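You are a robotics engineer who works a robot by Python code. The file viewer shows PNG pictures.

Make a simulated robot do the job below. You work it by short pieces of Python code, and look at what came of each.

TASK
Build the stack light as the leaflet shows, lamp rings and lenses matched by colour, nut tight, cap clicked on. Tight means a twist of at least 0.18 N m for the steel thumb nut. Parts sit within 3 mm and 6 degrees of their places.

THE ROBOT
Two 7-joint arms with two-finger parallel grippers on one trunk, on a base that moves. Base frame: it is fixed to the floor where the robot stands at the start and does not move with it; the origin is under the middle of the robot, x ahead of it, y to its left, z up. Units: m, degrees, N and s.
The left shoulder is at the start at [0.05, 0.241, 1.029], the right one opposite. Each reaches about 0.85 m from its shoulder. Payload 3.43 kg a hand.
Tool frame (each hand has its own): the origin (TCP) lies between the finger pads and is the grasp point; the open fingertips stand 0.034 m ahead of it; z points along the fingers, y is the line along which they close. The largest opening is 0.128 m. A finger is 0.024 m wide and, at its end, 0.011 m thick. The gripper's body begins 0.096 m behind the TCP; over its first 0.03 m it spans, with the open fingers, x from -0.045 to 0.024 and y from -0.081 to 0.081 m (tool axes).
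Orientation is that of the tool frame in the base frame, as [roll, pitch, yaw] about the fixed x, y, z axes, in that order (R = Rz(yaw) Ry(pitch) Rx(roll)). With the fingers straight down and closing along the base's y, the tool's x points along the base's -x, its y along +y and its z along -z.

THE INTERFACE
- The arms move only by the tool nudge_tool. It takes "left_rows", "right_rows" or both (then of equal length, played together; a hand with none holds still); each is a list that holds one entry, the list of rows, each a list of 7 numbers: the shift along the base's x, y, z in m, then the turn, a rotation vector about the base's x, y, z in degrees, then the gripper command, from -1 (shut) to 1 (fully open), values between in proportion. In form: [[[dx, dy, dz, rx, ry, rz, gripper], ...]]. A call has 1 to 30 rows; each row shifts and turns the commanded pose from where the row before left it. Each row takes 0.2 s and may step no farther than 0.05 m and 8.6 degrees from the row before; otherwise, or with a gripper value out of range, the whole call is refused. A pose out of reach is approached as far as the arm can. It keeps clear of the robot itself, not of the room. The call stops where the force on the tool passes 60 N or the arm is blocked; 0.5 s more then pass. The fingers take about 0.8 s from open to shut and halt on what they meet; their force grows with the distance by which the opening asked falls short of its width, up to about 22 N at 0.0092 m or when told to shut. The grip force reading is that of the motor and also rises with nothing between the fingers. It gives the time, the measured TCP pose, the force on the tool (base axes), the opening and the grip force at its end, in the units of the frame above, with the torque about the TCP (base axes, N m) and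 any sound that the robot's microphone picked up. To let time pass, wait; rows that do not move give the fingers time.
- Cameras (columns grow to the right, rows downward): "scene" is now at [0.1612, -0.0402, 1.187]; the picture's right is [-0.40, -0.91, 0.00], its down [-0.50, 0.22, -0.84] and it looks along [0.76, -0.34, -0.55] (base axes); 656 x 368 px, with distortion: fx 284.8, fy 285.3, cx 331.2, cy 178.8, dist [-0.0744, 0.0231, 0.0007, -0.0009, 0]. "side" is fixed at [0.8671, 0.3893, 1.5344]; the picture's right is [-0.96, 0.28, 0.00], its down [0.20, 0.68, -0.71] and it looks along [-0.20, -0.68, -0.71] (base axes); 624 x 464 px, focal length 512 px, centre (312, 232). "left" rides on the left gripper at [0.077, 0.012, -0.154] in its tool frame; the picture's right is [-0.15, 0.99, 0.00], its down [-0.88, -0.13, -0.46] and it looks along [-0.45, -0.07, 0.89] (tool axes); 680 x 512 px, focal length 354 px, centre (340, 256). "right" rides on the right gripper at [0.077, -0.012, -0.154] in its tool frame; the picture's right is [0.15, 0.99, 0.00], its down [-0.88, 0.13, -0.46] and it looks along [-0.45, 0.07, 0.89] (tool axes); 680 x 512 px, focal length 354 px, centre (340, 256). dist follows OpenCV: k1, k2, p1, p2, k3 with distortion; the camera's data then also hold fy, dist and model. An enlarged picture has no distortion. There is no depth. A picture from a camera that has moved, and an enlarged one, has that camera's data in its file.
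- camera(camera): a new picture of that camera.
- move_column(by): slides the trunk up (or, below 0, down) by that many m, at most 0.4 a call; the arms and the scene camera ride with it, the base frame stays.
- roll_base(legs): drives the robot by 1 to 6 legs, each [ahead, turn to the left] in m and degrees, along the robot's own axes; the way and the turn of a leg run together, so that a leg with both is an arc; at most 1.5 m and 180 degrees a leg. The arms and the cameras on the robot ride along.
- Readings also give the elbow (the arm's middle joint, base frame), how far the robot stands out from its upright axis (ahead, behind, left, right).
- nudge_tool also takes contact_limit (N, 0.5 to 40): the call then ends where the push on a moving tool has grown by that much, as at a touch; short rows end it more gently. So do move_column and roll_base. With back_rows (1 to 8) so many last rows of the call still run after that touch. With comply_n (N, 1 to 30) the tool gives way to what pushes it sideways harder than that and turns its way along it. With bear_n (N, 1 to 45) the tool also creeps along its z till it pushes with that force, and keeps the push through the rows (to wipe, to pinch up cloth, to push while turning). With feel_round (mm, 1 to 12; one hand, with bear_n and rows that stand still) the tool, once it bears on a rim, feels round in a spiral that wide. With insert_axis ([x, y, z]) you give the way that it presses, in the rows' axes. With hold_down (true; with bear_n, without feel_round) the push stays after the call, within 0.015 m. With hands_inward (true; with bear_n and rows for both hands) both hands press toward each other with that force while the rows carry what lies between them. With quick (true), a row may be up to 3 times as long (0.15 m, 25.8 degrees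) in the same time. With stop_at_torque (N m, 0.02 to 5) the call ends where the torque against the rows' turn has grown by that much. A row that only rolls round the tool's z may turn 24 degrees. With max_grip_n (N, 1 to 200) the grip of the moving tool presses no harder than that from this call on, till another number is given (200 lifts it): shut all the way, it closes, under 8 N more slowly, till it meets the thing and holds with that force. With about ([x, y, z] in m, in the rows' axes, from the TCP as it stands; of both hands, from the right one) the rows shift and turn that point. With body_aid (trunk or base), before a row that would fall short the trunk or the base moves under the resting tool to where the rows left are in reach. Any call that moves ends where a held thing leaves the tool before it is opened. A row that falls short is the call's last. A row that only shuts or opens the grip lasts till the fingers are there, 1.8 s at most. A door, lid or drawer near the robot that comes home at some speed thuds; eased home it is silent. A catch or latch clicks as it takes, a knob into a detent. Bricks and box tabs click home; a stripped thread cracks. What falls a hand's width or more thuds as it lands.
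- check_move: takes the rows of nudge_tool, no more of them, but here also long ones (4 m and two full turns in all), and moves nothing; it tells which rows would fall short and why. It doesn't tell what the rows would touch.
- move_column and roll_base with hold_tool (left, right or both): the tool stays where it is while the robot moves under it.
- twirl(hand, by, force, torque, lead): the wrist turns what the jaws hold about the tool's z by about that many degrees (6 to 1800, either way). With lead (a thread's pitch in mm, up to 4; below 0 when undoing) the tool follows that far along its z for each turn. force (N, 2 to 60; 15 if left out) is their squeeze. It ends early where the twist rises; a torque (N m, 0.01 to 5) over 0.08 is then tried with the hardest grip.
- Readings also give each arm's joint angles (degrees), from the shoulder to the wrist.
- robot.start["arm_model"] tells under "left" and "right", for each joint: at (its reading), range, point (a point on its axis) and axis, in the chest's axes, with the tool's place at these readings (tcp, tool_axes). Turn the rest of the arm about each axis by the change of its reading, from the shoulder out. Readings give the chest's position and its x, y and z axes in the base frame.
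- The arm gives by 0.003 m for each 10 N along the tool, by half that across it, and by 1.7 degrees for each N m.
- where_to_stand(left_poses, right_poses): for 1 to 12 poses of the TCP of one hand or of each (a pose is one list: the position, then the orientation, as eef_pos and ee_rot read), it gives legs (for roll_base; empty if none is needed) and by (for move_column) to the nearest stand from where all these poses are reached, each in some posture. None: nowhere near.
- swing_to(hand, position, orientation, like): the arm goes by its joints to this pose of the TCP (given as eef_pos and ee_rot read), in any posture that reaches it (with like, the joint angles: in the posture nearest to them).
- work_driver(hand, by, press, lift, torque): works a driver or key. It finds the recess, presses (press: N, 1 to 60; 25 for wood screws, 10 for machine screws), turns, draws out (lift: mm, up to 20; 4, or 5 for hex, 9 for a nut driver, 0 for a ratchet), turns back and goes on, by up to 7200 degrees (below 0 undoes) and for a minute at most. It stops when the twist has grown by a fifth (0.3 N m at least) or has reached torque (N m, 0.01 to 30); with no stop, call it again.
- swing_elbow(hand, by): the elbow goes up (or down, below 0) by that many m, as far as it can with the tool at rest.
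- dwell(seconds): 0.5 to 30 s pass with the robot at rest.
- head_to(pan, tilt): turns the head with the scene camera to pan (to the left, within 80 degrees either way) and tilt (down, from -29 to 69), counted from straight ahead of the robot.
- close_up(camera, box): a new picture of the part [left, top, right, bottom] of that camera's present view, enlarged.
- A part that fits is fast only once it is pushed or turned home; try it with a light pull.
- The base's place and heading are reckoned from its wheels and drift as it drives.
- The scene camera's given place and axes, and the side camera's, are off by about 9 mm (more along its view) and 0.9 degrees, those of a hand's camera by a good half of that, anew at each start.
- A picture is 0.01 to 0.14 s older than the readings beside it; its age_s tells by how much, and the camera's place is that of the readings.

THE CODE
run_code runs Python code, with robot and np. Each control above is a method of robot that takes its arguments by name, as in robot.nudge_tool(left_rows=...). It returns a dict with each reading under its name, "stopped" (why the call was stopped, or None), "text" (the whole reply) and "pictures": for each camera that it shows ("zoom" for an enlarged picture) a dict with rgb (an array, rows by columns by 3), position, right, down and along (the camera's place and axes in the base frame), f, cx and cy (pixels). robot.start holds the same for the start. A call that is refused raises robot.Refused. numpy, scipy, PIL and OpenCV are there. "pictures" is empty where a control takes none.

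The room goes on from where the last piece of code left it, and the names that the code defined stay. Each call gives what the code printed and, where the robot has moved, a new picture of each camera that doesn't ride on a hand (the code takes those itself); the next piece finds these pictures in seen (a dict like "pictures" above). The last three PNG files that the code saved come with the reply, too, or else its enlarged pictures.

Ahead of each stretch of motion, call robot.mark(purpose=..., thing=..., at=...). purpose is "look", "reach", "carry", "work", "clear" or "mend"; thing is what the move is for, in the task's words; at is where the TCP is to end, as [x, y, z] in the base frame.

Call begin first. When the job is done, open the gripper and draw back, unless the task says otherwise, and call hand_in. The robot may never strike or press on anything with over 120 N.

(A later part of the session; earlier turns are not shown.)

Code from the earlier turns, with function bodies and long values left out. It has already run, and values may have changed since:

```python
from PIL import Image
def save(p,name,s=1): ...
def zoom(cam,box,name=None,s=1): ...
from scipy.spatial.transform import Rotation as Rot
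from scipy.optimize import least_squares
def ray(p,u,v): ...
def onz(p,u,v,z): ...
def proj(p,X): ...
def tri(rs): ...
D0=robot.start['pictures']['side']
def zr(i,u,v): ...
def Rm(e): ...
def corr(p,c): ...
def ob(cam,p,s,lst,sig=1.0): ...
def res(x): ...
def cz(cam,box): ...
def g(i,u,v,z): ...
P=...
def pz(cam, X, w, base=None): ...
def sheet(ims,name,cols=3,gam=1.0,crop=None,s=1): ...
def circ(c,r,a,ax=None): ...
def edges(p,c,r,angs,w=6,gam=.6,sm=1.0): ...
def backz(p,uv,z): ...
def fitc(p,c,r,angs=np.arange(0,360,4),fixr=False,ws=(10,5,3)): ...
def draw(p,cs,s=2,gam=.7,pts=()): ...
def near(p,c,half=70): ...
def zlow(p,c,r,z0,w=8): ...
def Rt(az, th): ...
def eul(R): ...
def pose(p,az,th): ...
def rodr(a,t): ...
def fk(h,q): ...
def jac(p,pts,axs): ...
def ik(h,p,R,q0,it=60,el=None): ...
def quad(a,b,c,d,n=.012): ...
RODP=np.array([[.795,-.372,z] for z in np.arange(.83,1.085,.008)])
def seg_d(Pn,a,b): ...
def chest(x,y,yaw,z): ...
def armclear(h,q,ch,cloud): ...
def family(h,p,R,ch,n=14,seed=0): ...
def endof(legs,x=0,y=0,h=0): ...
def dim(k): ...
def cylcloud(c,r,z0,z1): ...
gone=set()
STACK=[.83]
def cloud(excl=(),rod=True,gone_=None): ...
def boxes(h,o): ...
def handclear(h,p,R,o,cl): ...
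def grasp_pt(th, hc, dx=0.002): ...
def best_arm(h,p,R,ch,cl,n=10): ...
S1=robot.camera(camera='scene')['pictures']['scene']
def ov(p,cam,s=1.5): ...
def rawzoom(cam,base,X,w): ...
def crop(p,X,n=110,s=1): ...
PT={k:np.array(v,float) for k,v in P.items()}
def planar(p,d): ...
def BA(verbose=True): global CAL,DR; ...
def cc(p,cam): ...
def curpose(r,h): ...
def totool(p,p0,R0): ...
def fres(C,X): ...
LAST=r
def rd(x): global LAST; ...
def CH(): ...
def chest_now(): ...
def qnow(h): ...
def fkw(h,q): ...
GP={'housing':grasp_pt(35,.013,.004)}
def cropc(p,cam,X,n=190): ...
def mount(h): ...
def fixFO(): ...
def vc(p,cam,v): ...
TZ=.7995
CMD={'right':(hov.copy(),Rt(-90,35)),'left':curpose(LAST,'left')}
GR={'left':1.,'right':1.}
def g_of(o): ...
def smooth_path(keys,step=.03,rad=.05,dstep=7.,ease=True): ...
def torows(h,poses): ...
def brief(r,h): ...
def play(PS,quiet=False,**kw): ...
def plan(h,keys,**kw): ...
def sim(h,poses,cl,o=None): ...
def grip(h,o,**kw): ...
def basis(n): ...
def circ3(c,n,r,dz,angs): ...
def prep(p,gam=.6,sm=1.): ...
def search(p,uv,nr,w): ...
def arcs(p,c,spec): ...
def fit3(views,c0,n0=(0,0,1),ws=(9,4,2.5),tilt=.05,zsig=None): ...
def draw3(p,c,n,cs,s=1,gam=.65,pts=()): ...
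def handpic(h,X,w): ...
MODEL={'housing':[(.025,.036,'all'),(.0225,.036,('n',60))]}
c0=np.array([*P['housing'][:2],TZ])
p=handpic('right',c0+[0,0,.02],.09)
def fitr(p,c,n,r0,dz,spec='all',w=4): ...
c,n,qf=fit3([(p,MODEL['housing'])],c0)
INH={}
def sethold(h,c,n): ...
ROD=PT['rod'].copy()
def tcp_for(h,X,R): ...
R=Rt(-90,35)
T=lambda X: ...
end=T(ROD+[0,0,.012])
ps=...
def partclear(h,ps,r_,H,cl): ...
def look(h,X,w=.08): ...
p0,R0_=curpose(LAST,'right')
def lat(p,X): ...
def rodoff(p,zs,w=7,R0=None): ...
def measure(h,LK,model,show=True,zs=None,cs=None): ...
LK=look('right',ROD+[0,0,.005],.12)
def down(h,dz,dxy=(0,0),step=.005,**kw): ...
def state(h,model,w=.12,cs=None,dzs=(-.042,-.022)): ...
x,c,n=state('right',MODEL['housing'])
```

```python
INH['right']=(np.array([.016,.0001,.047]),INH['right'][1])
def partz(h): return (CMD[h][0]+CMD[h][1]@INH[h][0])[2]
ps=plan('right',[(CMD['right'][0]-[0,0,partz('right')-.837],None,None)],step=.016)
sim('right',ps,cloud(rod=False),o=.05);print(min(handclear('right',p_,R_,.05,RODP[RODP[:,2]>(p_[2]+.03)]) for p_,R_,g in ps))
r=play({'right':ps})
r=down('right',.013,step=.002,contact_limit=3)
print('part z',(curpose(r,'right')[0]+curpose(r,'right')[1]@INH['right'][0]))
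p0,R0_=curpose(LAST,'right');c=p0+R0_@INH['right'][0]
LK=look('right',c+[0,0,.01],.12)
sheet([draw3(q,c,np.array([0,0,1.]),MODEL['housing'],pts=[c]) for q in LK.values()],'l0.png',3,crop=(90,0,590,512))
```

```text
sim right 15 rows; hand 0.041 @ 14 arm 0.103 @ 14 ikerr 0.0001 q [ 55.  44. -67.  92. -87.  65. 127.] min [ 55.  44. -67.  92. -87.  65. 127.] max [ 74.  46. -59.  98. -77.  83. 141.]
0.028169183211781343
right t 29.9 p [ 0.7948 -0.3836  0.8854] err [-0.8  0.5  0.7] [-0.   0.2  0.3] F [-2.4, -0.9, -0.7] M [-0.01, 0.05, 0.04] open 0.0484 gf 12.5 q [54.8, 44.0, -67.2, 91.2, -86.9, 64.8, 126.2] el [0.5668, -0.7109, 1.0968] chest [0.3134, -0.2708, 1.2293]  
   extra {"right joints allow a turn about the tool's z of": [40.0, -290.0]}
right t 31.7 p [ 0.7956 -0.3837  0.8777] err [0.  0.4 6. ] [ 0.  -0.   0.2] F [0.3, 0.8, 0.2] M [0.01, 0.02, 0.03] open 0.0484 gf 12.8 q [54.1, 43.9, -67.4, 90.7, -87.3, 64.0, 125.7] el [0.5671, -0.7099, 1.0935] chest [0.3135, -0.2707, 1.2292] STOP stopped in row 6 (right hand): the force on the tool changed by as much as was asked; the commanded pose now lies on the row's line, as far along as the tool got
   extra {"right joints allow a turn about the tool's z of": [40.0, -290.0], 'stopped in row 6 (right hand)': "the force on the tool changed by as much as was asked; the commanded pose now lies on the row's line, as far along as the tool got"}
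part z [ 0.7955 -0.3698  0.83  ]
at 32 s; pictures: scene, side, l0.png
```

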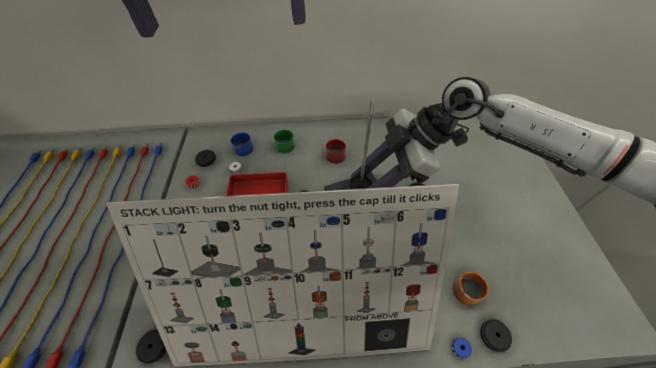

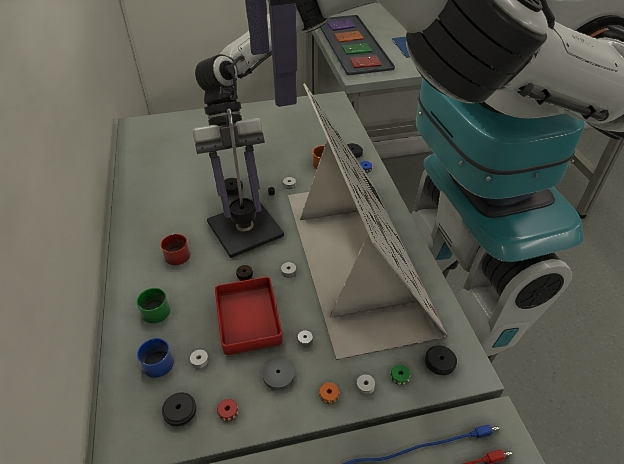

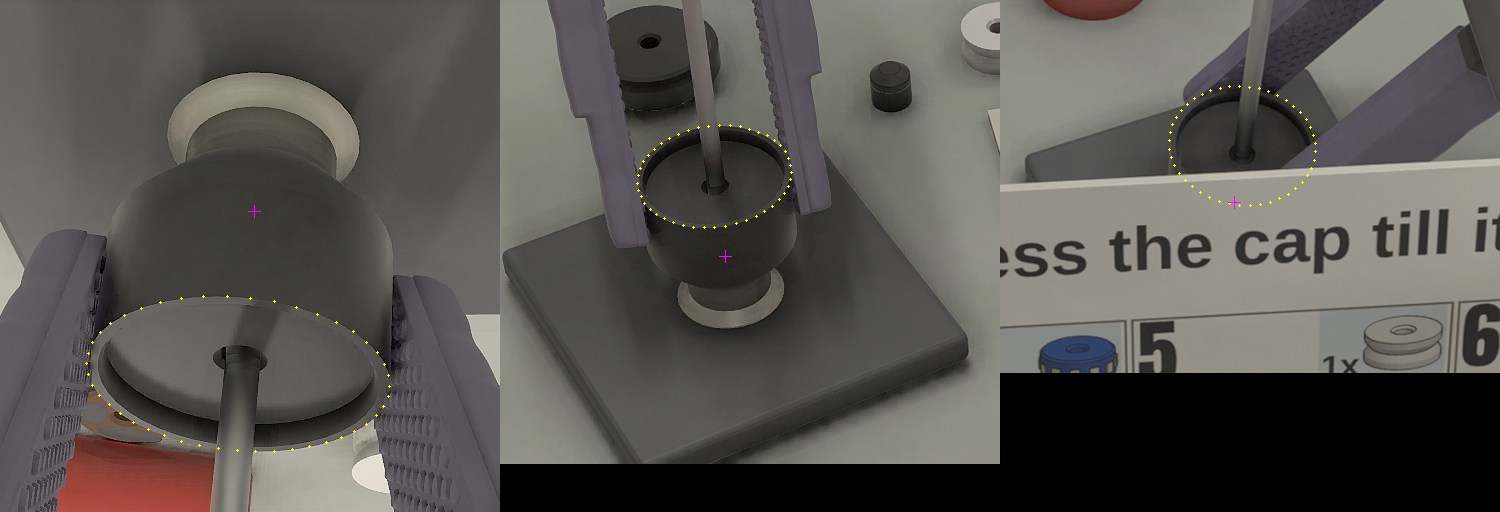

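```python
STACK[0]=.866
GP.update(d=grasp_pt(35,.0035,.0025),r=grasp_pt(35,.0018,.0025),s=grasp_pt(35,.0018,.0025),L=grasp_pt(35,.010,.004),lid=grasp_pt(35,.0035,.0025))
def gp(k): return GP[k] if k in GP else GP[k[0]]
def uvec(az): return np.array([np.cos(np.radians(az)),np.sin(np.radians(az)),0])
def gtcp(k,az): return np.array([*P[k][:2],TZ])-Rt(az,35)@gp(k)
MODEL.update(d=[(.0045,.016,'all'),(.025,.012,('n',70))],s=[(.014,.012,'all')],L=[(.025,.035,'all')])
def mod(k): return MODEL[k] if k in MODEL else MODEL[k[0]]
h='right';R=Rt(-90,35)
robot.mark(purpose='clear',thing='black housing',at=(CMD[h][0]+[0,-.06,.02]).tolist())
r=grip(h,.066)
t=gtcp('dD',-90)
ps=plan(h,[(CMD[h][0]+[0,-.06,.015],R,None),(t+[0,-.005,.045],R,None),(t,R,None)],step=.022,rad=.03)
sim(h,ps,cloud(['dD']))
robot.mark(purpose='reach',thing='first black disc',at=t.tolist())
r=play({h:ps})
def precheck(h,k,w=.1,show=True):
    c0=np.array([*P[k][:2],TZ]);p=handpic(h,c0+[0,0,dim(k)[1]/2],w)
    c,n,q=fit3([(p,mod(k))],c0,tilt=.002,ws=(12,5,2.5));p0,R0=curpose(LAST,h);g_=R0.T@(c-p0)
    print(k,'seen',c,q,'in tool',g_,'want',gp(k),'shift',np.round(R0@(g_-gp(k))*1000,1))
    if show: Image.fromarray(draw3(p,c,n,mod(k),1.3)).save('l0.png')
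    return p,c,n,R0@(g_-gp(k))
p,c,n,sh=precheck(h,'dD')
print(fitr(p,c,n,.022,.016),fitr(p,c,n,.025,.012,('n',70)),fitr(p,c,n,.025,.004,('n',60)),fitr(p,c,n,.0045,.016))
```

```text
right t 32.5 p [ 0.7956 -0.3837  0.8777] err [0. 0. 0.] [ 0.  -0.   0.2] F [0.4, -0.6, -0.2] M [-0.04, 0.02, 0.02] open 0.0662 gf 0.1 q [54.0, 43.9, -67.4, 90.7, -87.3, 64.0, 125.7] el [0.5655, -0.7112, 1.0978] chest [0.3136, -0.2707, 1.2292]  
   extra {'left_mean force': [-0.06, 0.17, -0.18], 'right_mean force': [-0.43, 0.07, -0.13], "right joints allow a turn about the tool's z of": [40.0, -290.0]}
sim right 10 rows; hand 0.007 @ 0 arm 0.071 @ 0 ikerr 0.0001 q [ 48.  54. -63.  79. -76.  67. 101.] min [ 48.  45. -67.  79. -86.  64. 101.] max [ 54.  56. -62.  91. -76.  70. 125.]
right t 34.9 p [ 0.8003 -0.5191  0.8372] err [ 0.8  1.  -0.5] [0.2 0.1 0.3] F [-0.5, 0.2, 0.5] M [0.04, 0.01, -0.02] open 0.0662 gf 0.1 q [47.9, 53.7, -62.9, 78.8, -76.4, 67.1, 101.0] el [0.5222, -0.7493, 1.1018] chest [0.3137, -0.2707, 1.2293]  
   extra {"right joints allow a turn about the tool's z of": [70.0, -270.0]}
dD seen [ 0.7998 -0.4982  0.7928] (0.63, 44, 67) in tool [0.0086 0.0003 0.0483] want [0.012  0.     0.0383] shift [-0.4  8.6 -6.2]
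(array([0.0223, 0.0164]), 0.97) (array([0.0251, 0.0122]), 1.63) (array([0.0249, 0.0035]), 0.42) (array([0.0045, 0.0159]), 1.04)
at 35 s; pictures: scene, side, l0.png
```

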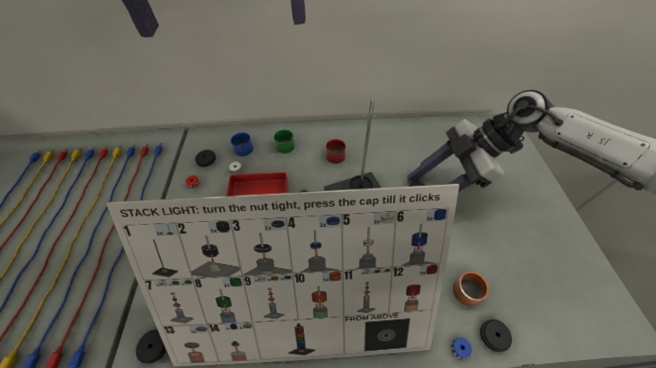

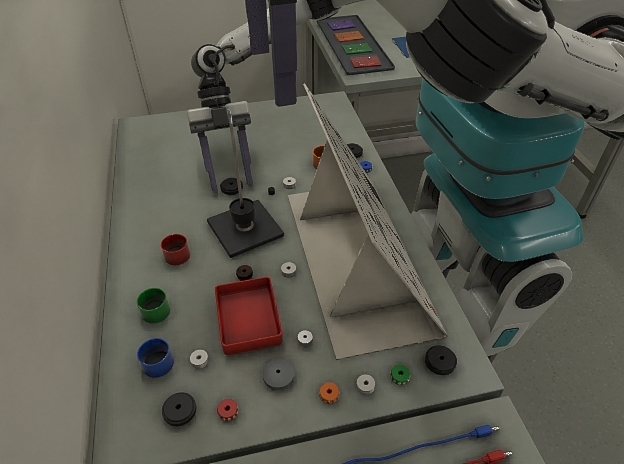

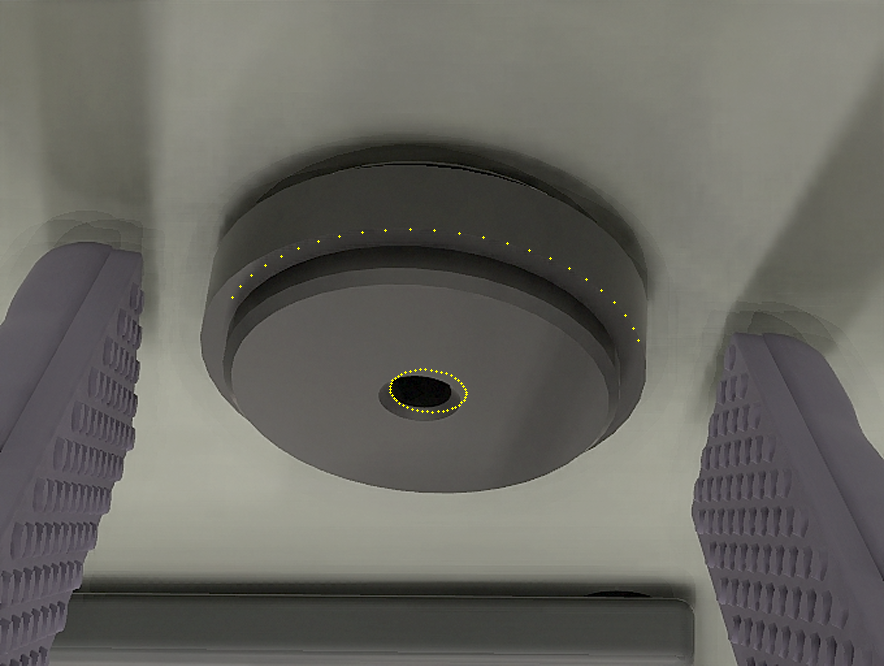

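```python
c0=np.array([*P['dD'][:2],TZ]);nz=np.array([0,0,1.])
print(onz(p,423/1.3,394/1.3,TZ+.016),c0)
c1=onz(p,423/1.3,394/1.3,TZ+.016)-[0,0,.016]
for r0,dz,sp in[(.0045,.016,'all'),(.0215,.016,('f',70)),(.0215,.016,('n',70)),(.0225,.015,('n',70)),(.0225,.012,('n',60)),(.025,.012,('n',80)),(.025,.004,('n',70))]:
    print(r0,dz,sp,fitr(p,c1,nz,r0,dz,sp,6))
Image.fromarray(draw3(p,c1,nz,[(.0045,.016,'all'),(.0215,.016,'all'),(.025,.012,('n',90)),(.025,.004,('n',70))],1.6)).save('l0.png')
```

```text
[ 0.801  -0.5079  0.8155] [ 0.7995 -0.5079  0.7995]
0.0045 0.016 all (array([0.0042, 0.0165]), 0.87)
0.0215 0.016 ('f', 70) (array([0.0214, 0.0164]), 0.31)
0.0215 0.016 ('n', 70) (array([0.0215, 0.0152]), 0.22)
0.0225 0.015 ('n', 70) (array([0.0224, 0.0157]), 0.23)
0.0225 0.012 ('n', 60) (array([0.0222, 0.0127]), 0.18)
0.025 0.012 ('n', 80) (array([0.0252, 0.0129]), 0.39)
0.025 0.004 ('n', 70) (array([0.0253, 0.0051]), 0.32)
at 35 s; pictures: l0.png
```

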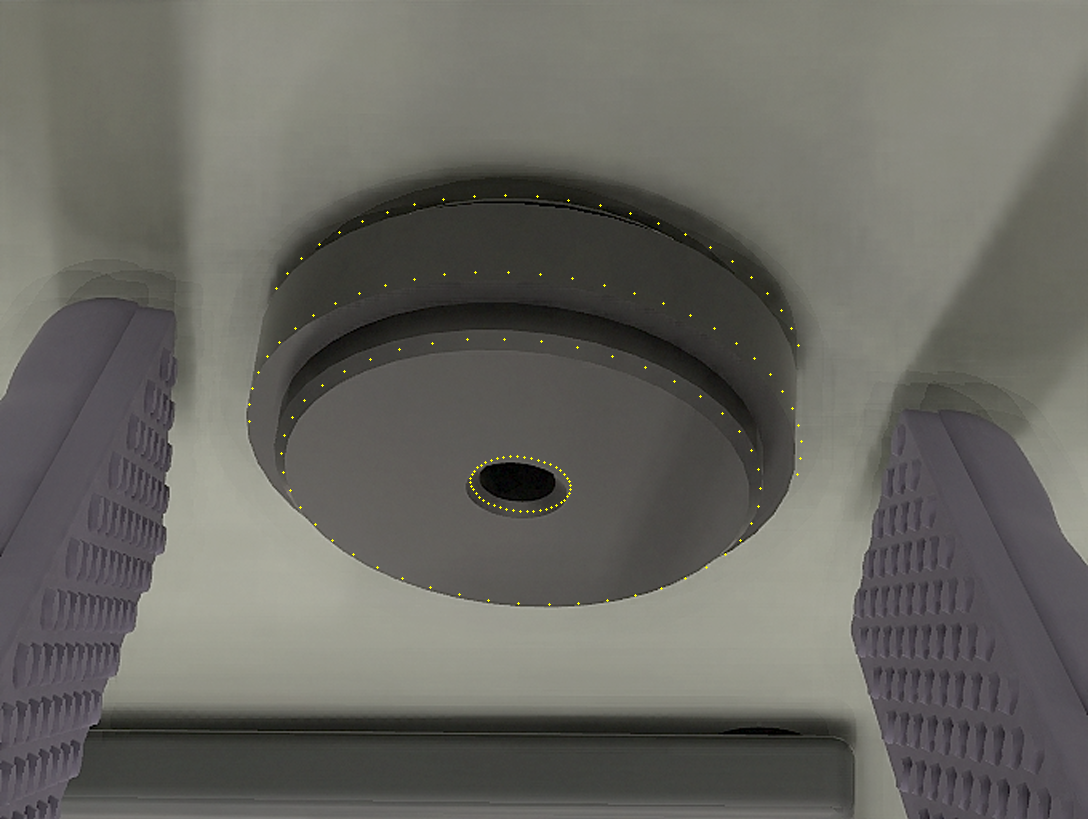

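```python
def coarse(p,cs,c,n,rng=.003,stp=.00015,dirs=None):
    im=prep(p);H,W=im.shape[:2]
    if '_g' not in p: p['_g']=np.stack([np.gradient(im,axis=1),np.gradient(im,axis=0)],0)
    UV=[];NR=[]
    for r_,dz,spec in cs:
        an=arcs(p,c,spec);an=an[::2] if r_<.008 else an
        uv=proj(p,circ3(c,n,r_,dz,an));t=proj(p,circ3(c,n,r_,dz,an+.5))-uv;t/=np.linalg.norm(t,axis=1)[:,None]
        UV.append(uv);NR.append(np.stack([t[:,1],-t[:,0]],1))
    UV=np.vstack(UV);NR=np.vstack(NR);e1=lat(p,c);e2=np.array([0,0,1.]) if dirs is None else np.cross([0,0,1.],e1)
    cm=c+n*cs[0][1];J=np.stack([(proj(p,cm+e*.001)-proj(p,cm))/.001 for e in(e1,e2)],1)
    k=int(rng*np.linalg.norm(J[:,0]));du,dv=np.meshgrid(np.arange(-k,k+1),np.arange(-k,k+1));du=du.ravel();dv=dv.ravel()
    U=np.clip(np.round(UV[None,:,0]-.5).astype(int)+du[:,None],0,W-1);Vv=np.clip(np.round(UV[None,:,1]-.5).astype(int)+dv[:,None],0,H-1)
    G=p['_g'][0][Vv,U]*NR[None,:,0,None]+p['_g'][1][Vv,U]*NR[None,:,1,None]
    sc=np.sqrt(np.minimum(np.linalg.norm(G,axis=2),.04)).mean(1);i=sc.argmax();a=np.linalg.solve(J,[du[i],dv[i]])
    return c+a[0]*e1+a[1]*e2
def bestpose(h):
    p,R=curpose(LAST,h);pc,Rc=CMD[h]
    if np.linalg.norm(p-pc)>.003: return p,R
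    return .3*p+.7*pc,Rot.from_matrix([R,Rc]).mean([.5,.5]).as_matrix()
def handpic(h,X,w):
    p0,R0=bestpose(h);m=mount(h)
    def place(q):
        q=dict(q);q['position']=p0+R0@m['position']
        for a in('right','down','along'): q[a]=R0@m[a]
        return q
    base=place({'f':354.3,'cx':340.,'cy':256.,'rgb':np.zeros((512,680,3))})
    return cc(place(rawzoom(h,base,X,w)),h)
def sethold(h,c,n,quiet=False):
    p0,R0=bestpose(h);INH[h]=(R0.T@(c-p0),R0.T@n)
    if not quiet: print('in hand',*INH[h])
def held(h):
    p0,R0=bestpose(h);return p0+R0@INH[h][0],R0@INH[h][1]
def play(PS,quiet=False,**kw):
    n=max(len(v) for v in PS.values());PS={h:v+[v[-1]]*(n-len(v)) for h,v in PS.items()}
    for i in range(0,n,30):
        rows={h+'_rows':[torows(h,v[i:i+30])] for h,v in PS.items()}
        r=rd(robot.nudge_tool(**rows,**kw))
        for h,v in PS.items():
            seg=[(CMD[h][0],CMD[h][1],GR[h])]+v[i:i+30];l=seg[-1];p,R=curpose(r,h)
            if r['stopped']:
                best=(1e9,)
                for a,b in zip(seg[:-1],seg[1:]):
                    d=b[0]-a[0];t=np.clip((p-a[0])@d/max(d@d,1e-12),0,1);e=np.linalg.norm(p-a[0]-t*d)
                    if e<best[0]: best=(e,a[0]+t*d,b[1] if t>.5 else a[1],b[2])
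                l=best[1:]
            CMD[h]=(l[0].copy(),l[1]);GR[h]=l[2]
            if not quiet: brief(r,h)
            if np.linalg.norm(p-l[0])>.004: print('!! off the commanded pose')
        if r['stopped']: break
    return r
def brief(r,h):
    p,R=curpose(r,h);e=(p-CMD[h][0])*1000;a=np.degrees(Rot.from_matrix(R@CMD[h][1].T).as_rotvec())
    print(h,'t',r['t'],'p',p,'err',np.round(e,1),np.round(a,1),'F',r.get(h+'_mean force',r[h+'_force']),'open',r[h+'_opening'],'gf',r[h+'_gripper_force'],'q',np.round(r[h+'_joint angles']).astype(int),'el',np.round(r[h+'_elbow'],2),'STOP '+r['stopped'][:90] if r['stopped'] else '')
    std={'stopped','text','t','pictures','trunk travel left (down, up)','robot x, y, heading','stands out','chest position','chest axes','head pan, tilt'}
    std|={a+b for a in('left_','right_') for b in('eef_pos','ee_rot','force','moment','opening','gripper_force','joint angles','elbow','mean force')}
    ex={k:v for k,v in r.items() if k not in std and 'joints allow' not in k and not k.startswith('stopped in')}
    if ex: print('   extra',ex)
CMD['right']=(CMD['right'][0]-[0,.0004,0],CMD['right'][1])
MODEL['d']=[(.021,.016,('f',60)),(.021,.016,('n',60)),(.0222,.0148,('n',60)),(.0222,.012,('n',60)),(.025,.012,('n',70)),(.0045,.016,('f',90))]
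def fith(p,cs,c,n=(0,0,1.),**kw):
    n=np.array(n,float);c=coarse(p,cs,np.array(c,float),n);return fit3([(p,cs)],c,n,ws=(4,3,2),**kw)
def precheck(h,k,w=.1,show=True):
    c0=np.array([*P[k][:2],TZ]);p=handpic(h,c0+[0,0,dim(k)[1]/2],w)
    c,n,q=fith(p,mod(k),c0,tilt=.002);p0,R0=bestpose(h);g_=R0.T@(c-p0)
    print(k,'seen',c,q,'in tool',g_,'want',gp(k),'shift',np.round(R0@(g_-gp(k))*1000,1))
    if show: Image.fromarray(draw3(p,c,n,mod(k),1.3)).save('l0.png')
    return p,c,n,R0@(g_-gp(k))
p,c,n,sh=precheck(h,'dD')
for r0,dz,sp in MODEL['d']+[(.025,.004,('n',70))]: print(r0,dz,sp,fitr(p,c,n,r0,dz,sp,3))
```

```text
dD seen [ 0.8007 -0.5076  0.7998] (0.25, 255, 261) in tool [ 0.0116 -0.001   0.0381] want [0.012  0.     0.0383] shift [1.  0.2 0.4]
0.021 0.016 ('f', 60) (array([0.021, 0.016]), 0.08)
0.021 0.016 ('n', 60) (array([0.021 , 0.0159]), 0.07)
0.0222 0.0148 ('n', 60) (array([0.0221, 0.0148]), 0.1)
0.0222 0.012 ('n', 60) (array([0.0221, 0.0119]), 0.07)
0.025 0.012 ('n', 70) (array([0.025 , 0.0119]), 0.23)
0.0045 0.016 ('f', 90) (array([0.0046, 0.016 ]), 0.09)
0.025 0.004 ('n', 70) (array([0.025, 0.004]), 0.21)
at 35 s; pictures: l0.png
```

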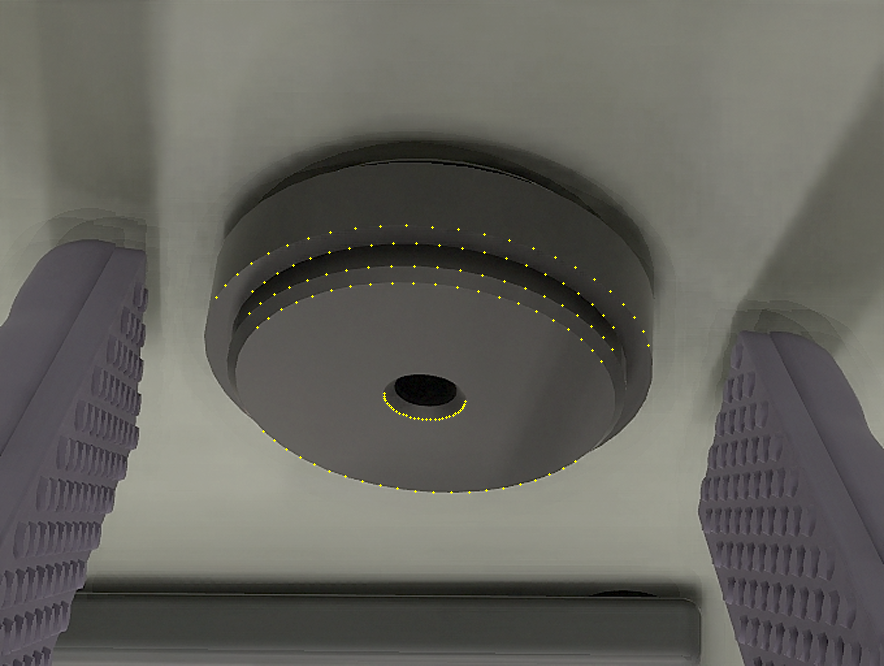

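```python
def take(h,k,force=12):
    r=grip(h,0,max_grip_n=force)
    c0=np.array([*P[k][:2],TZ]);p=handpic(h,c0+[0,0,dim(k)[1]/2],.09 if dim(k)[0]>.02 else .065)
    c,n,q=fith(p,mod(k),c0);print('held',c,np.round(np.degrees(n[:2]),1),q);sethold(h,c,n);gone.add(k)
    Image.fromarray(draw3(p,c,n,mod(k),1)).save('l1.png')
    return c,n
AZ={'right':-90,'left':90}
def carry(h,k,vias,name,zhome,gap=.010,rad=None,step=.035,go=True):
    """vias: list of (part bottom position, az)"""
    R=Rt(AZ[h],35);T=lambda X,R:tcp_for(h,X,R)
    keys=[(T(X,Rt(az,35)),Rt(az,35),None) for X,az in vias]+[(T(ROD+[0,0,gap+.008],R),R,None),(T(ROD+[0,0,gap],R),R,None)]
    ps=plan(h,keys,step=step,rad=(rad or [.05]*(len(vias)-1)+[.04])+[.004])
    cl=cloud();a=sim(h,ps,cl,o=2*dim(k)[0]);b=partclear(h,ps,dim(k)[0],dim(k)[1],cl)
    if min(a[0],b)<.006 or a[1]<.02 or a[2]>.001: raise RuntimeError('too close')
    if not go: return ps
    robot.mark(purpose='carry',thing=name,at=T([ROD[0],ROD[1],zhome],R).tolist())
    return play({h:ps})
def measure(h,LK,model,show=True,zs=None,cs=None):
    c,n=held(h)
    c,n,q=fith(LK['hand'],model if cs is None else cs.get('hand',model),c,n);print('hand fit',c,q);sethold(h,c,n)
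    A_=[];b=[];ims=[]
    zs=np.arange(ROD[2]-.042,ROD[2]-.022,.0005) if zs is None else zs
    for k,p in LK.items():
        mm=model if cs is None else cs.get(k,model)
        if k=='hand': ck,nk=c,n
        else:
            ck=coarse(p,mm,c,n,dirs='h');ck,nk,q=fit3([(p,mm)],ck,n,tilt=.0005,zsig=.0001,ws=(3,2))
        ro=rodoff(p,zs,w=7 if k!='hand' else 12);e=lat(p,ROD)
        ims.append(draw3(p,ck,nk,mm,pts=[ck]+([[*(ROD+e*(ro[0]+sg*ro[1]))[:2],z] for sg in(-1,1) for z in(zs[0],zs[-1])] if ro else [])))
        if ro is None: print(k,'no rod');continue
        d=(ck-ROD)@e-ro[0];print(k,'e',e[:2],'part',np.round((ck-ROD)*1000,2),q,'rod',np.round(np.array(ro)*1000,2),'rel',round(d*1000,2))
        if abs(ro[1]-.0029)>.0003: print('  bad rod');continue
        A_.append(e[:2]);b.append(d)
    A_=np.array(A_).reshape(-1,2);b=np.array(b);x=np.linalg.lstsq(np.vstack([A_,.1*np.eye(2)]),np.r_[b,.1*(c-ROD)[:2]],rcond=None)[0]
    print('OFFSET mm',np.round(x*1000,2),'resid',np.round((A_@x-b)*1000,2),'gap',round((c[2]-ROD[2])*1000,1),'tilt',np.round(np.degrees(n[:2]),2))
    if show: sheet(ims,'l0.png',min(3,len(ims)),crop=(90,0,590,512))
    return x,c,n
c,n=take(h,'dD')
r=carry(h,'dD',[([c[0],c[1],.9],-90),([.797,-.45,1.105],-90)],'first black disc',.8615)
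LK=look(h,ROD+[0,0,-.003],.12);x,c,n=measure(h,LK,mod('dD'))
```

```text
right t 36.0 p [ 0.8008 -0.5191  0.837 ] err [ 1.3  1.4 -0.7] [0.2 0.1 0.3] F [0.21, 0.11, -0.07] open 0.0496 gf 8.0 q [ 48  54 -63  79 -76  67 101] el [ 0.53 -0.75  1.1 ] 
held [ 0.7998 -0.5075  0.7999] [0.  0.3] (0.25, 256, 259)
in hand [0.0114 0.0001 0.038 ] [-0.5786  0.0006 -0.8156]
sim right 13 rows; hand 0.029 @ 12 arm 0.163 @ 12 ikerr 0.0 q [ 79.  44. -58.  96. -74.  87. 144.] min [ 49.  44. -62.  81. -76.  68. 103.] max [ 80.  59. -55.  96. -70.  92. 144.]
part clear [0.045 0.062 0.087 0.096 0.097 0.088 0.079 0.07  0.06  0.042 0.022 0.02  0.011]
right t 39.0 p [ 0.7967 -0.3837  1.1264] err [ 1.3 -0.7 -0.6] [0.1 0.1 0.1] F [0.5, 0.5, -1.6] open 0.0491 gf 10.3 q [ 79  44 -57  96 -74  88 143] el [ 0.6  -0.71  1.19] 
hand fit [ 0.7957 -0.3706  1.0892] (0.24, 258, 259)
in hand [0.0113 0.0001 0.038 ] [-0.5781  0.0007 -0.8159]
hand e [-0.998  -0.0636] part [ 0.33 -0.15  9.85] (0.24, 258, 259) rod [0.85 2.91 0.05] rel -1.17
side e [ 0.9959 -0.0904] part [ 1.35 -0.13  9.83] (0.2, 269, 270) rod [0.   2.93 0.  ] rel 1.36
scene e [0.2831 0.9591] part [-0.05 -0.08  9.82] (0.29, 103, 120) rod [0.07 2.87 0.07] rel -0.16
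OFFSET mm [ 1.26 -0.54] resid [-0.05 -0.06 -0.  ] gap 9.8 tilt [0.   0.27]
at 39 s; pictures: scene, side, l1.png, l0.png
```

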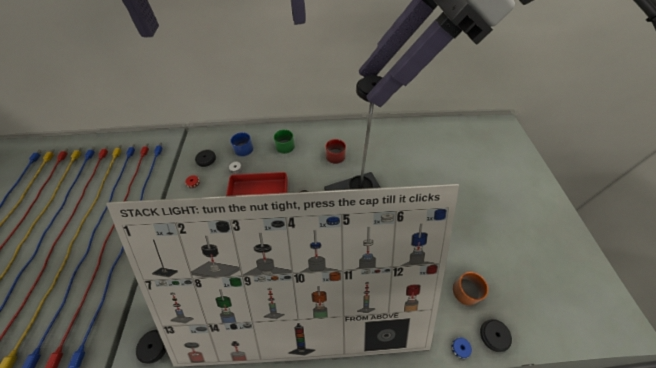

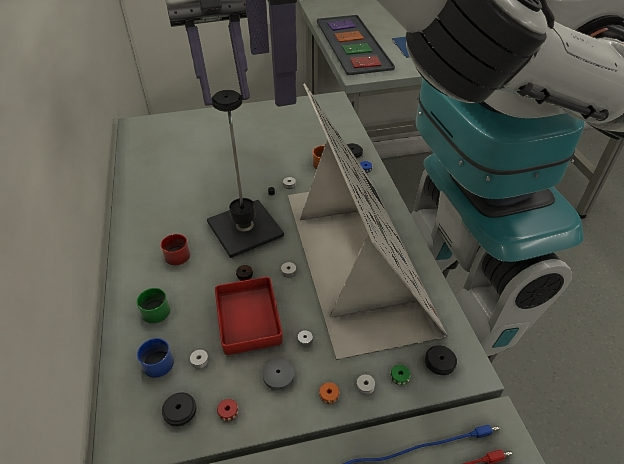

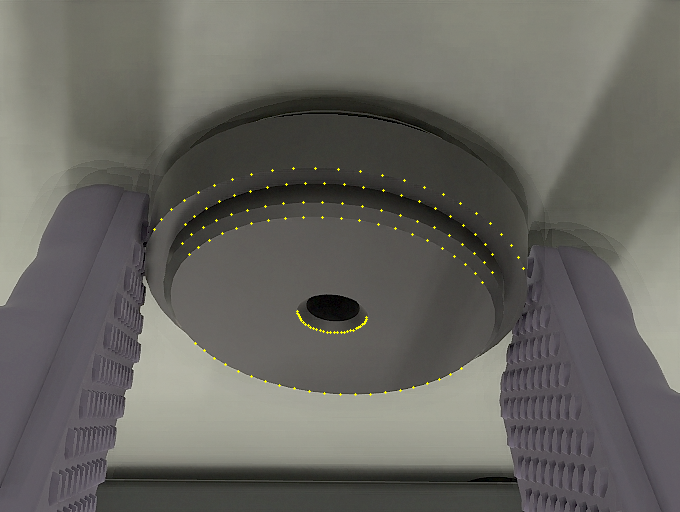

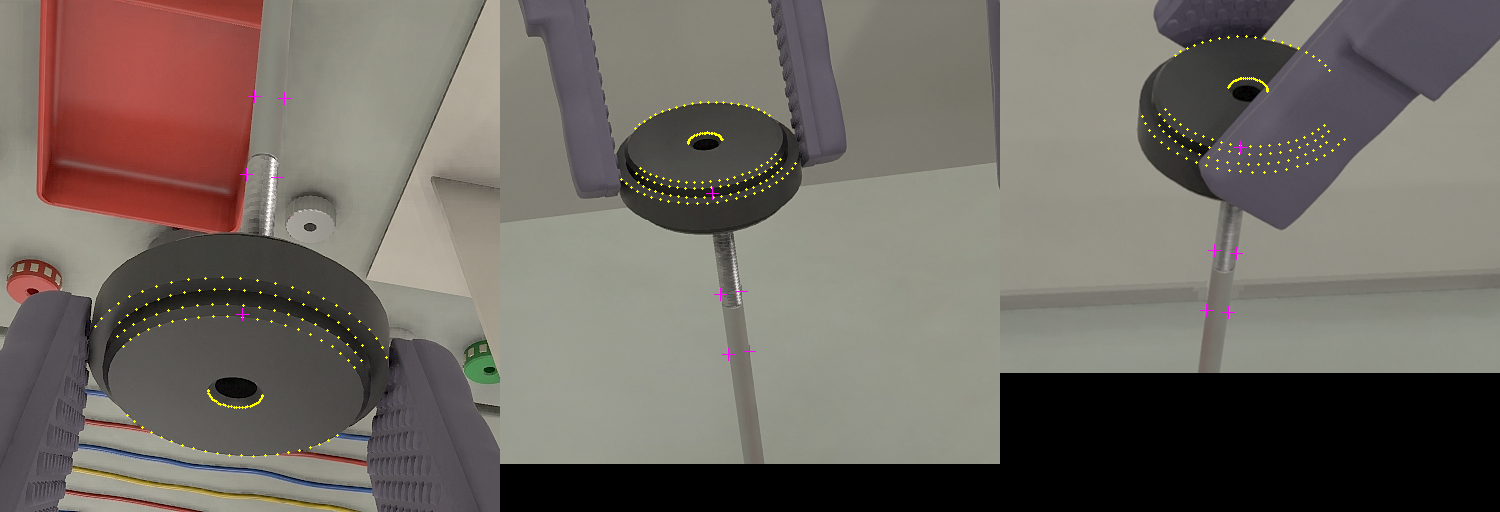

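```python
r=down(h,.007,-x,step=.004)
LK=look(h,ROD+[0,0,-.008],.12);x,c,n=measure(h,LK,mod('dD'))
```

```text
right t 39.9 p [ 0.7936 -0.3827  1.1188] err [-0.5 -0.3 -1.2] [-0.   0.1  0.3] F [-0.2, 0.3, -1.0] open 0.0491 gf 10.9 q [ 78  44 -58  96 -74  87 143] el [ 0.6  -0.71  1.19] 
hand fit [ 0.7938 -0.3699  1.082 ] (0.23, 250, 251)
in hand [0.0113 0.0001 0.0381] [-0.5771  0.0005 -0.8167]
hand e [-0.9985 -0.0542] part [-1.52  0.59  2.61] (0.23, 250, 251) rod [0.61 2.91 0.09] rel 0.87
side e [ 0.9959 -0.0904] part [-0.71 -0.53  2.59] (0.02, 269, 269) rod [0.   2.93 0.  ] rel -0.66
scene e [0.2836 0.9589] part [-1.89 -0.22  2.6 ] (0.29, 115, 130) rod [0.07 2.87 0.07] rel -0.81
OFFSET mm [-0.78 -0.61] resid [-0.06 -0.06  0.  ] gap 2.6 tilt [0.01 0.25]
at 40 s; pictures: scene, side, l0.png
```

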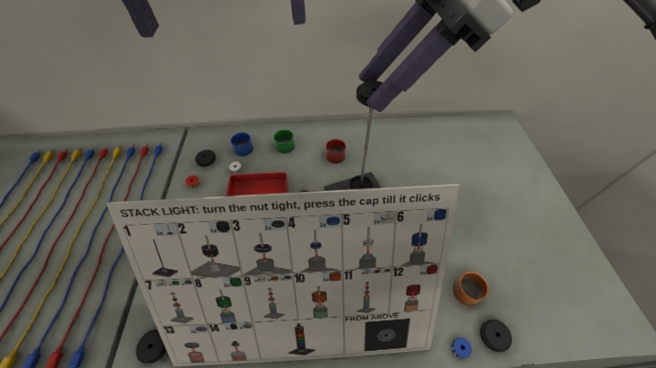

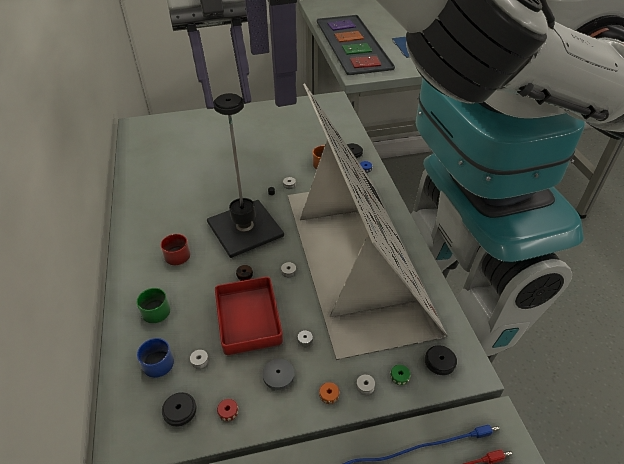

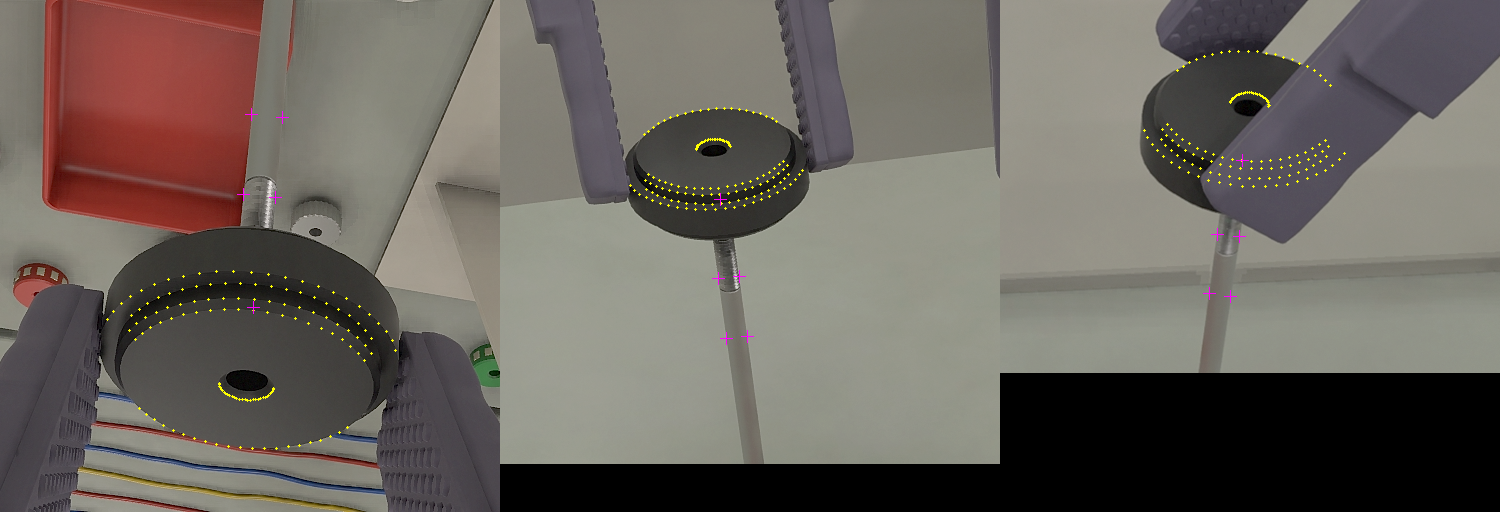

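```python
def thread(h,x,depth=.022,gain=.6,lim=5):
    c,n=held(h);r=down(h,c[2]-ROD[2]+depth,-gain*np.asarray(x),contact_limit=lim)
    return r
def slide(h,zhome,step=.016,over=.0015,lim=3):
    z=held(h)[0][2]
    if z-zhome>.012:
        ps=plan(h,[(CMD[h][0]-[0,0,z-zhome-.006],None,None)],step=step);r=play({h:ps})
        if r['stopped']: return r
    r=down(h,held(h)[0][2]-zhome+over,step=.0025,contact_limit=lim)
    print('part at',held(h)[0],'home',zhome);return r
def check(h,k,w=.12,fit=True):
    c,n=held(h);LK=look(h,c+[0,0,dim(k)[1]/2],w)
    if fit:
        c,n,q=fith(LK['hand'],mod(k),c,n);print('check',c,np.round(np.degrees(n[:2]),1),q)
    sheet([draw3(q,c,n,mod(k)) for q in LK.values()],'l0.png',3,crop=(90,0,590,512));return LK
r=thread(h,x)
if not r['stopped']:
    r=slide(h,.8615)
LK=check(h,'dD')
```

```text
right t 41.2 p [ 0.7958 -0.3818  1.0935] err [ 1.2  0.3 -1.9] [0.1 0.2 0.3] F [0.3, -0.4, -0.5] open 0.0491 gf 10.7 q [ 75  45 -58  98 -76  84 142] el [ 0.59 -0.72  1.18] 
right t 44.4 p [ 0.7955 -0.3832  0.9047] err [ 0.9 -1.1 -1. ] [0.1 0.2 0.3] F [0.1, -0.1, -0.5] open 0.0491 gf 10.4 q [ 56  45 -66  93 -87  67 128] el [ 0.57 -0.72  1.1 ] 
right t 46.0 p [ 0.7961 -0.3813  0.898 ] err [1.5 0.8 0. ] [0.1 0.2 0.3] F [-0.5, 0.0, 0.6] open 0.0491 gf 10.7 q [ 55  44 -66  93 -87  66 128] el [ 0.57 -0.71  1.1 ] STOP stopped in row 4 (right hand): the force on the tool changed by as much as was asked; the 
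part at [ 0.7949 -0.3692  0.8604] home 0.8615
check [ 0.7949 -0.3692  0.8604] [0.  0.1] (0.24, 242, 244)
at 46 s; pictures: scene, side, l0.png
```

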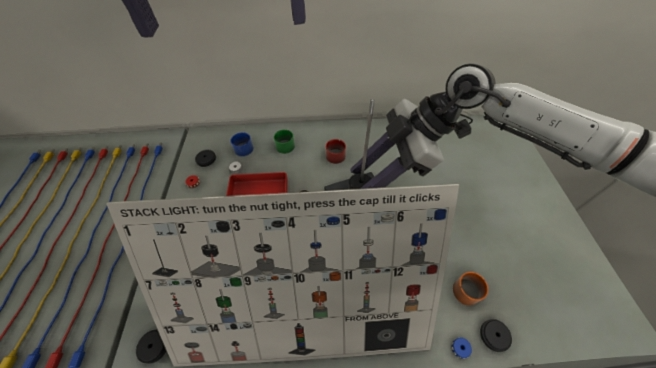

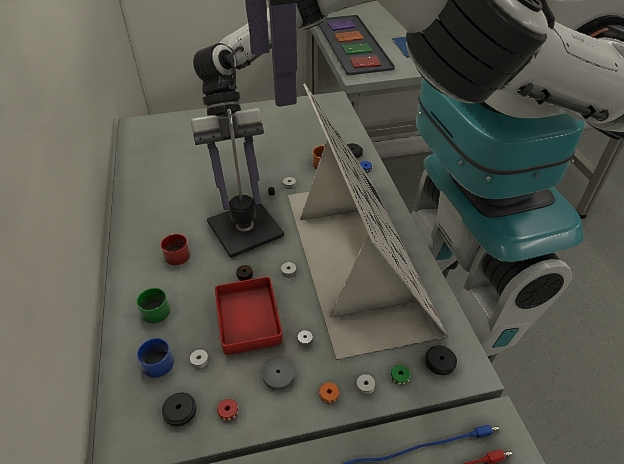

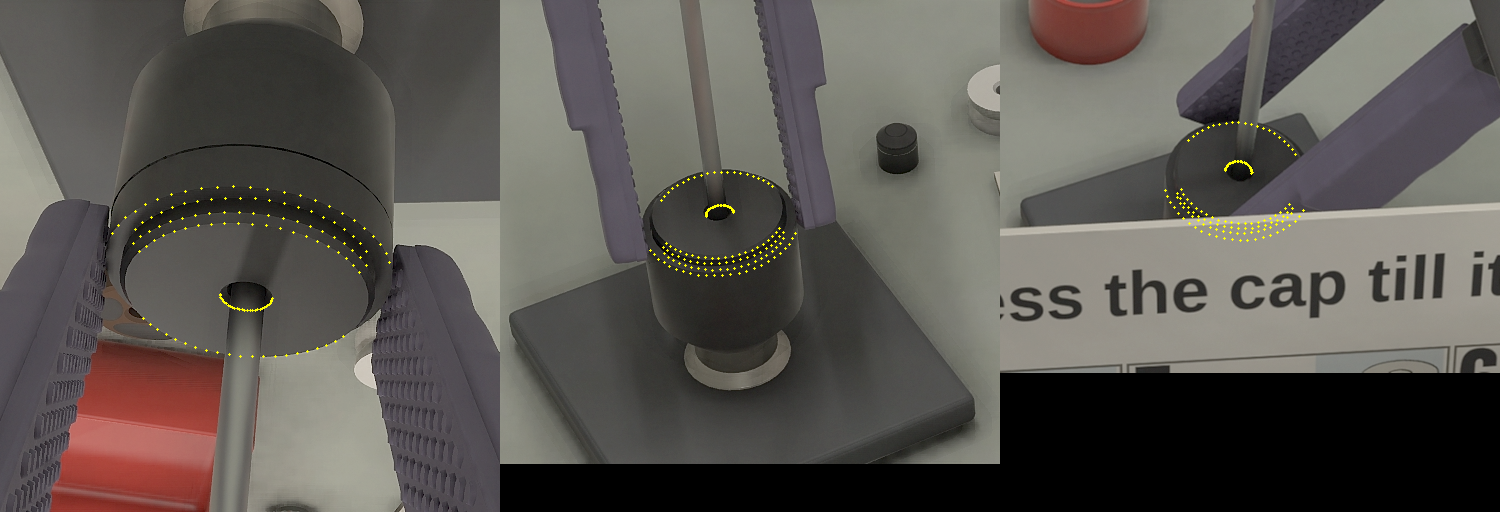

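```python
_play=play
def play(PS,**kw):
    r=_play(PS,**kw)
    for h in PS:
        p=np.array(r[h+'_eef_pos']);CMD[h]=(CMD[h][0]+.25*(p-CMD[h][0]),CMD[h][1])
    return r
CMD[h]=(CMD[h][0]+[.0008,0,0],CMD[h][1])
def opening(k): return 2*dim(k)[0]+(.016 if dim(k)[0]>.02 else .013)
def release(h,k,name,back=.06):
    robot.mark(purpose='clear',thing=name,at=(CMD[h][0]+uvec(AZ[h])*back+[0,0,.015]).tolist())
    return grip(h,opening(k))
def reach(h,k,az,vias,name,back=.06,step=.032,go=True,hover=.04,rad=.045,other=None):
    """vias: (position of the would-be part's bottom, az)"""
    R=Rt(az,35);t=gtcp(k,az);g=g_of(opening(k))
    keys=[(CMD[h][0]+uvec(AZ[h])*back+[0,0,.015],None,None)] if back else []
    keys+=[(np.array(X)-Rt(a,35)@gp(k),Rt(a,35),g) for X,a in vias]+[(t+[0,0,hover]+uvec(az)*.005,R,g),(t,R,g)]
    ps=plan(h,keys,step=step,rad=[rad]*(len(keys)-2)+[.022])
    a=sim(h,ps[2 if back else 0:],cloud([k]))
    if a[0]<.004 or a[1]<.02 or a[2]>.001: raise RuntimeError('too close')
    if not go: return ps
    robot.mark(purpose='reach',thing=name,at=t.tolist())
    return play({h:ps,**(other or {})})
STACK[0]=.877
r=release(h,'dD','first black disc')
r=reach(h,'rB',-90,[([.72,-.53,.89],-90),([.53,-.52,.875],-90)],'blue lamp ring')
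MODEL['r']=[(.014,.013,('f',70)),(.0045,.013,('f',90))]
p,c,n,sh=precheck(h,'rB',.08)
```

```text
right t 46.8 p [ 0.796  -0.3813  0.8979] err [ 0.6  0.8 -0.1] [0.1 0.2 0.3] F [0.05, 0.14, 0.1] open 0.0665 gf 0.0 q [ 55  44 -66  93 -87  66 128] el [ 0.57 -0.72  1.1 ] 
sim right 14 rows; hand 0.025 @ 13 arm 0.108 @ 13 ikerr 0.0001 q [ 21.  95. -81. 136. -93.  24. 114.] min [ 21.  56. -81.  96. -93.  24. 102.] max [ 53. 104. -59. 140. -68.  69. 120.]
right t 50.4 p [ 0.487  -0.5043  0.8361] err [-2.4 -0.   0.1] [-0.1 -0.2  0.1] F [0.0, -0.4, -0.3] open 0.0439 gf 0.0 q [ 19  96 -79 136 -94  23 114] el [ 0.37 -0.82  1.24] 
rB seen [ 0.4902 -0.4919  0.7974] (0.23, 103, 107) in tool [ 0.012  -0.0019  0.0388] want [0.011  0.     0.0369] shift [ 1.9  0.2 -2.1]
at 50 s; pictures: scene, side, l0.png
```

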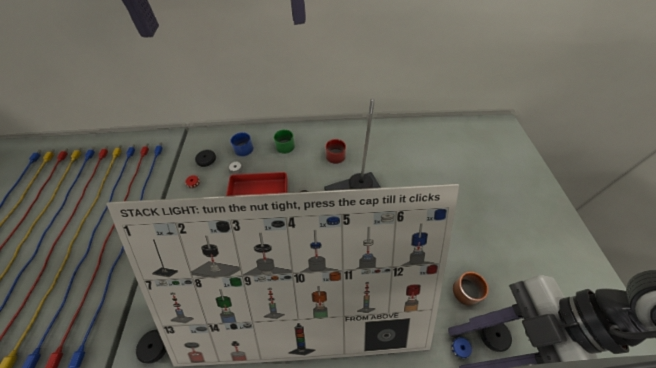

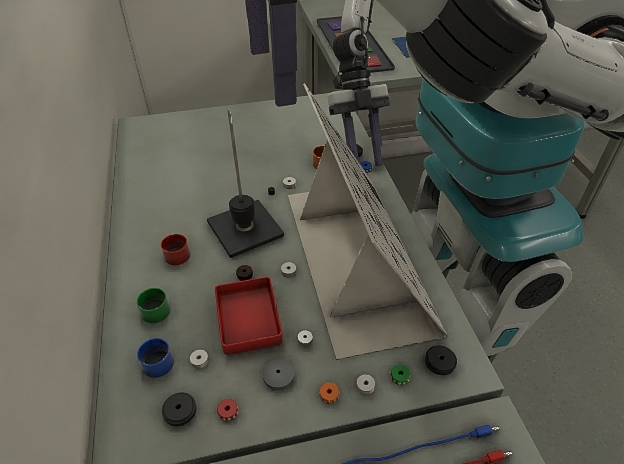

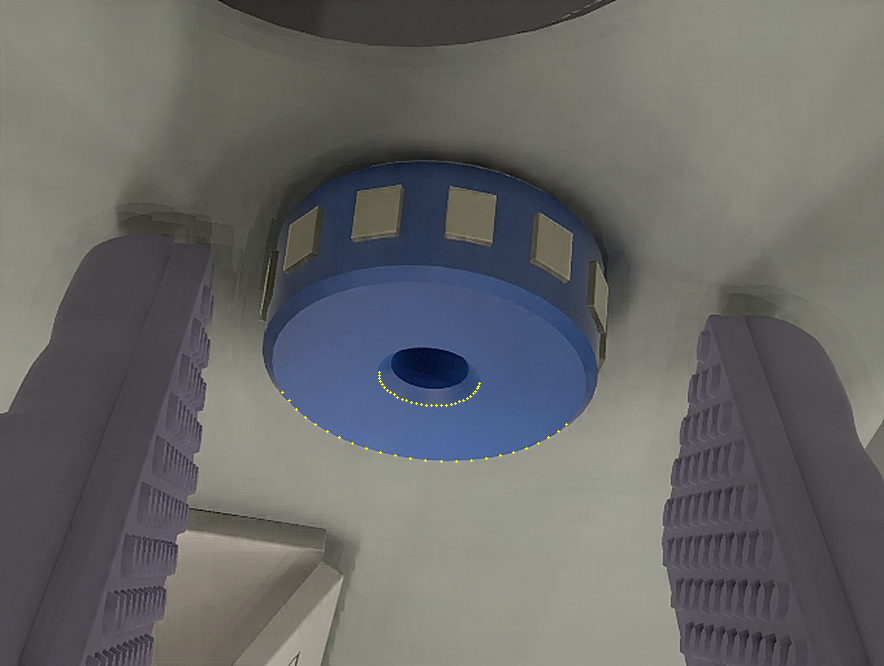

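```python
MODEL['r']=[(.014,.013,('f',70)),(.0045,.013,('f',90)),(.014,.013,('n',60)),(.015,.012,('n',60))]
c,n,q=fith(p,MODEL['r'],c,tilt=.002);print(c,q)
for r0,dz,sp in MODEL['r']+[(.015,.001,('n',50)),(.015,.002,('n',50))]: print(r0,dz,sp,fitr(p,c,n,r0,dz,sp,5))
p0,R0_=bestpose(h)
Image.fromarray(draw3(p,c,n,MODEL['r']+[(.015,.002,('n',60))],1.3,pts=[p0+R0_@[.012,s_*.022,.034] for s_ in(-1,1)])).save('l0.png')
print(R0_.T@(c-p0))
```

```text
[ 0.4903 -0.4929  0.798 ] (0.25, 185, 190)
0.014 0.013 ('f', 70) (array([0.0141, 0.0129]), 0.15)
0.0045 0.013 ('f', 90) (array([0.0046, 0.013 ]), 0.13)
0.014 0.013 ('n', 60) (array([0.014 , 0.0129]), 0.11)
0.015 0.012 ('n', 60) (array([0.015, 0.012]), 0.06)
0.015 0.001 ('n', 50) (array([0.0146, 0.0005]), 0.41)
0.015 0.002 ('n', 50) (array([0.0148, 0.0012]), 0.31)
[ 0.0125 -0.0019  0.0377]
at 50 s; pictures: l0.png
```

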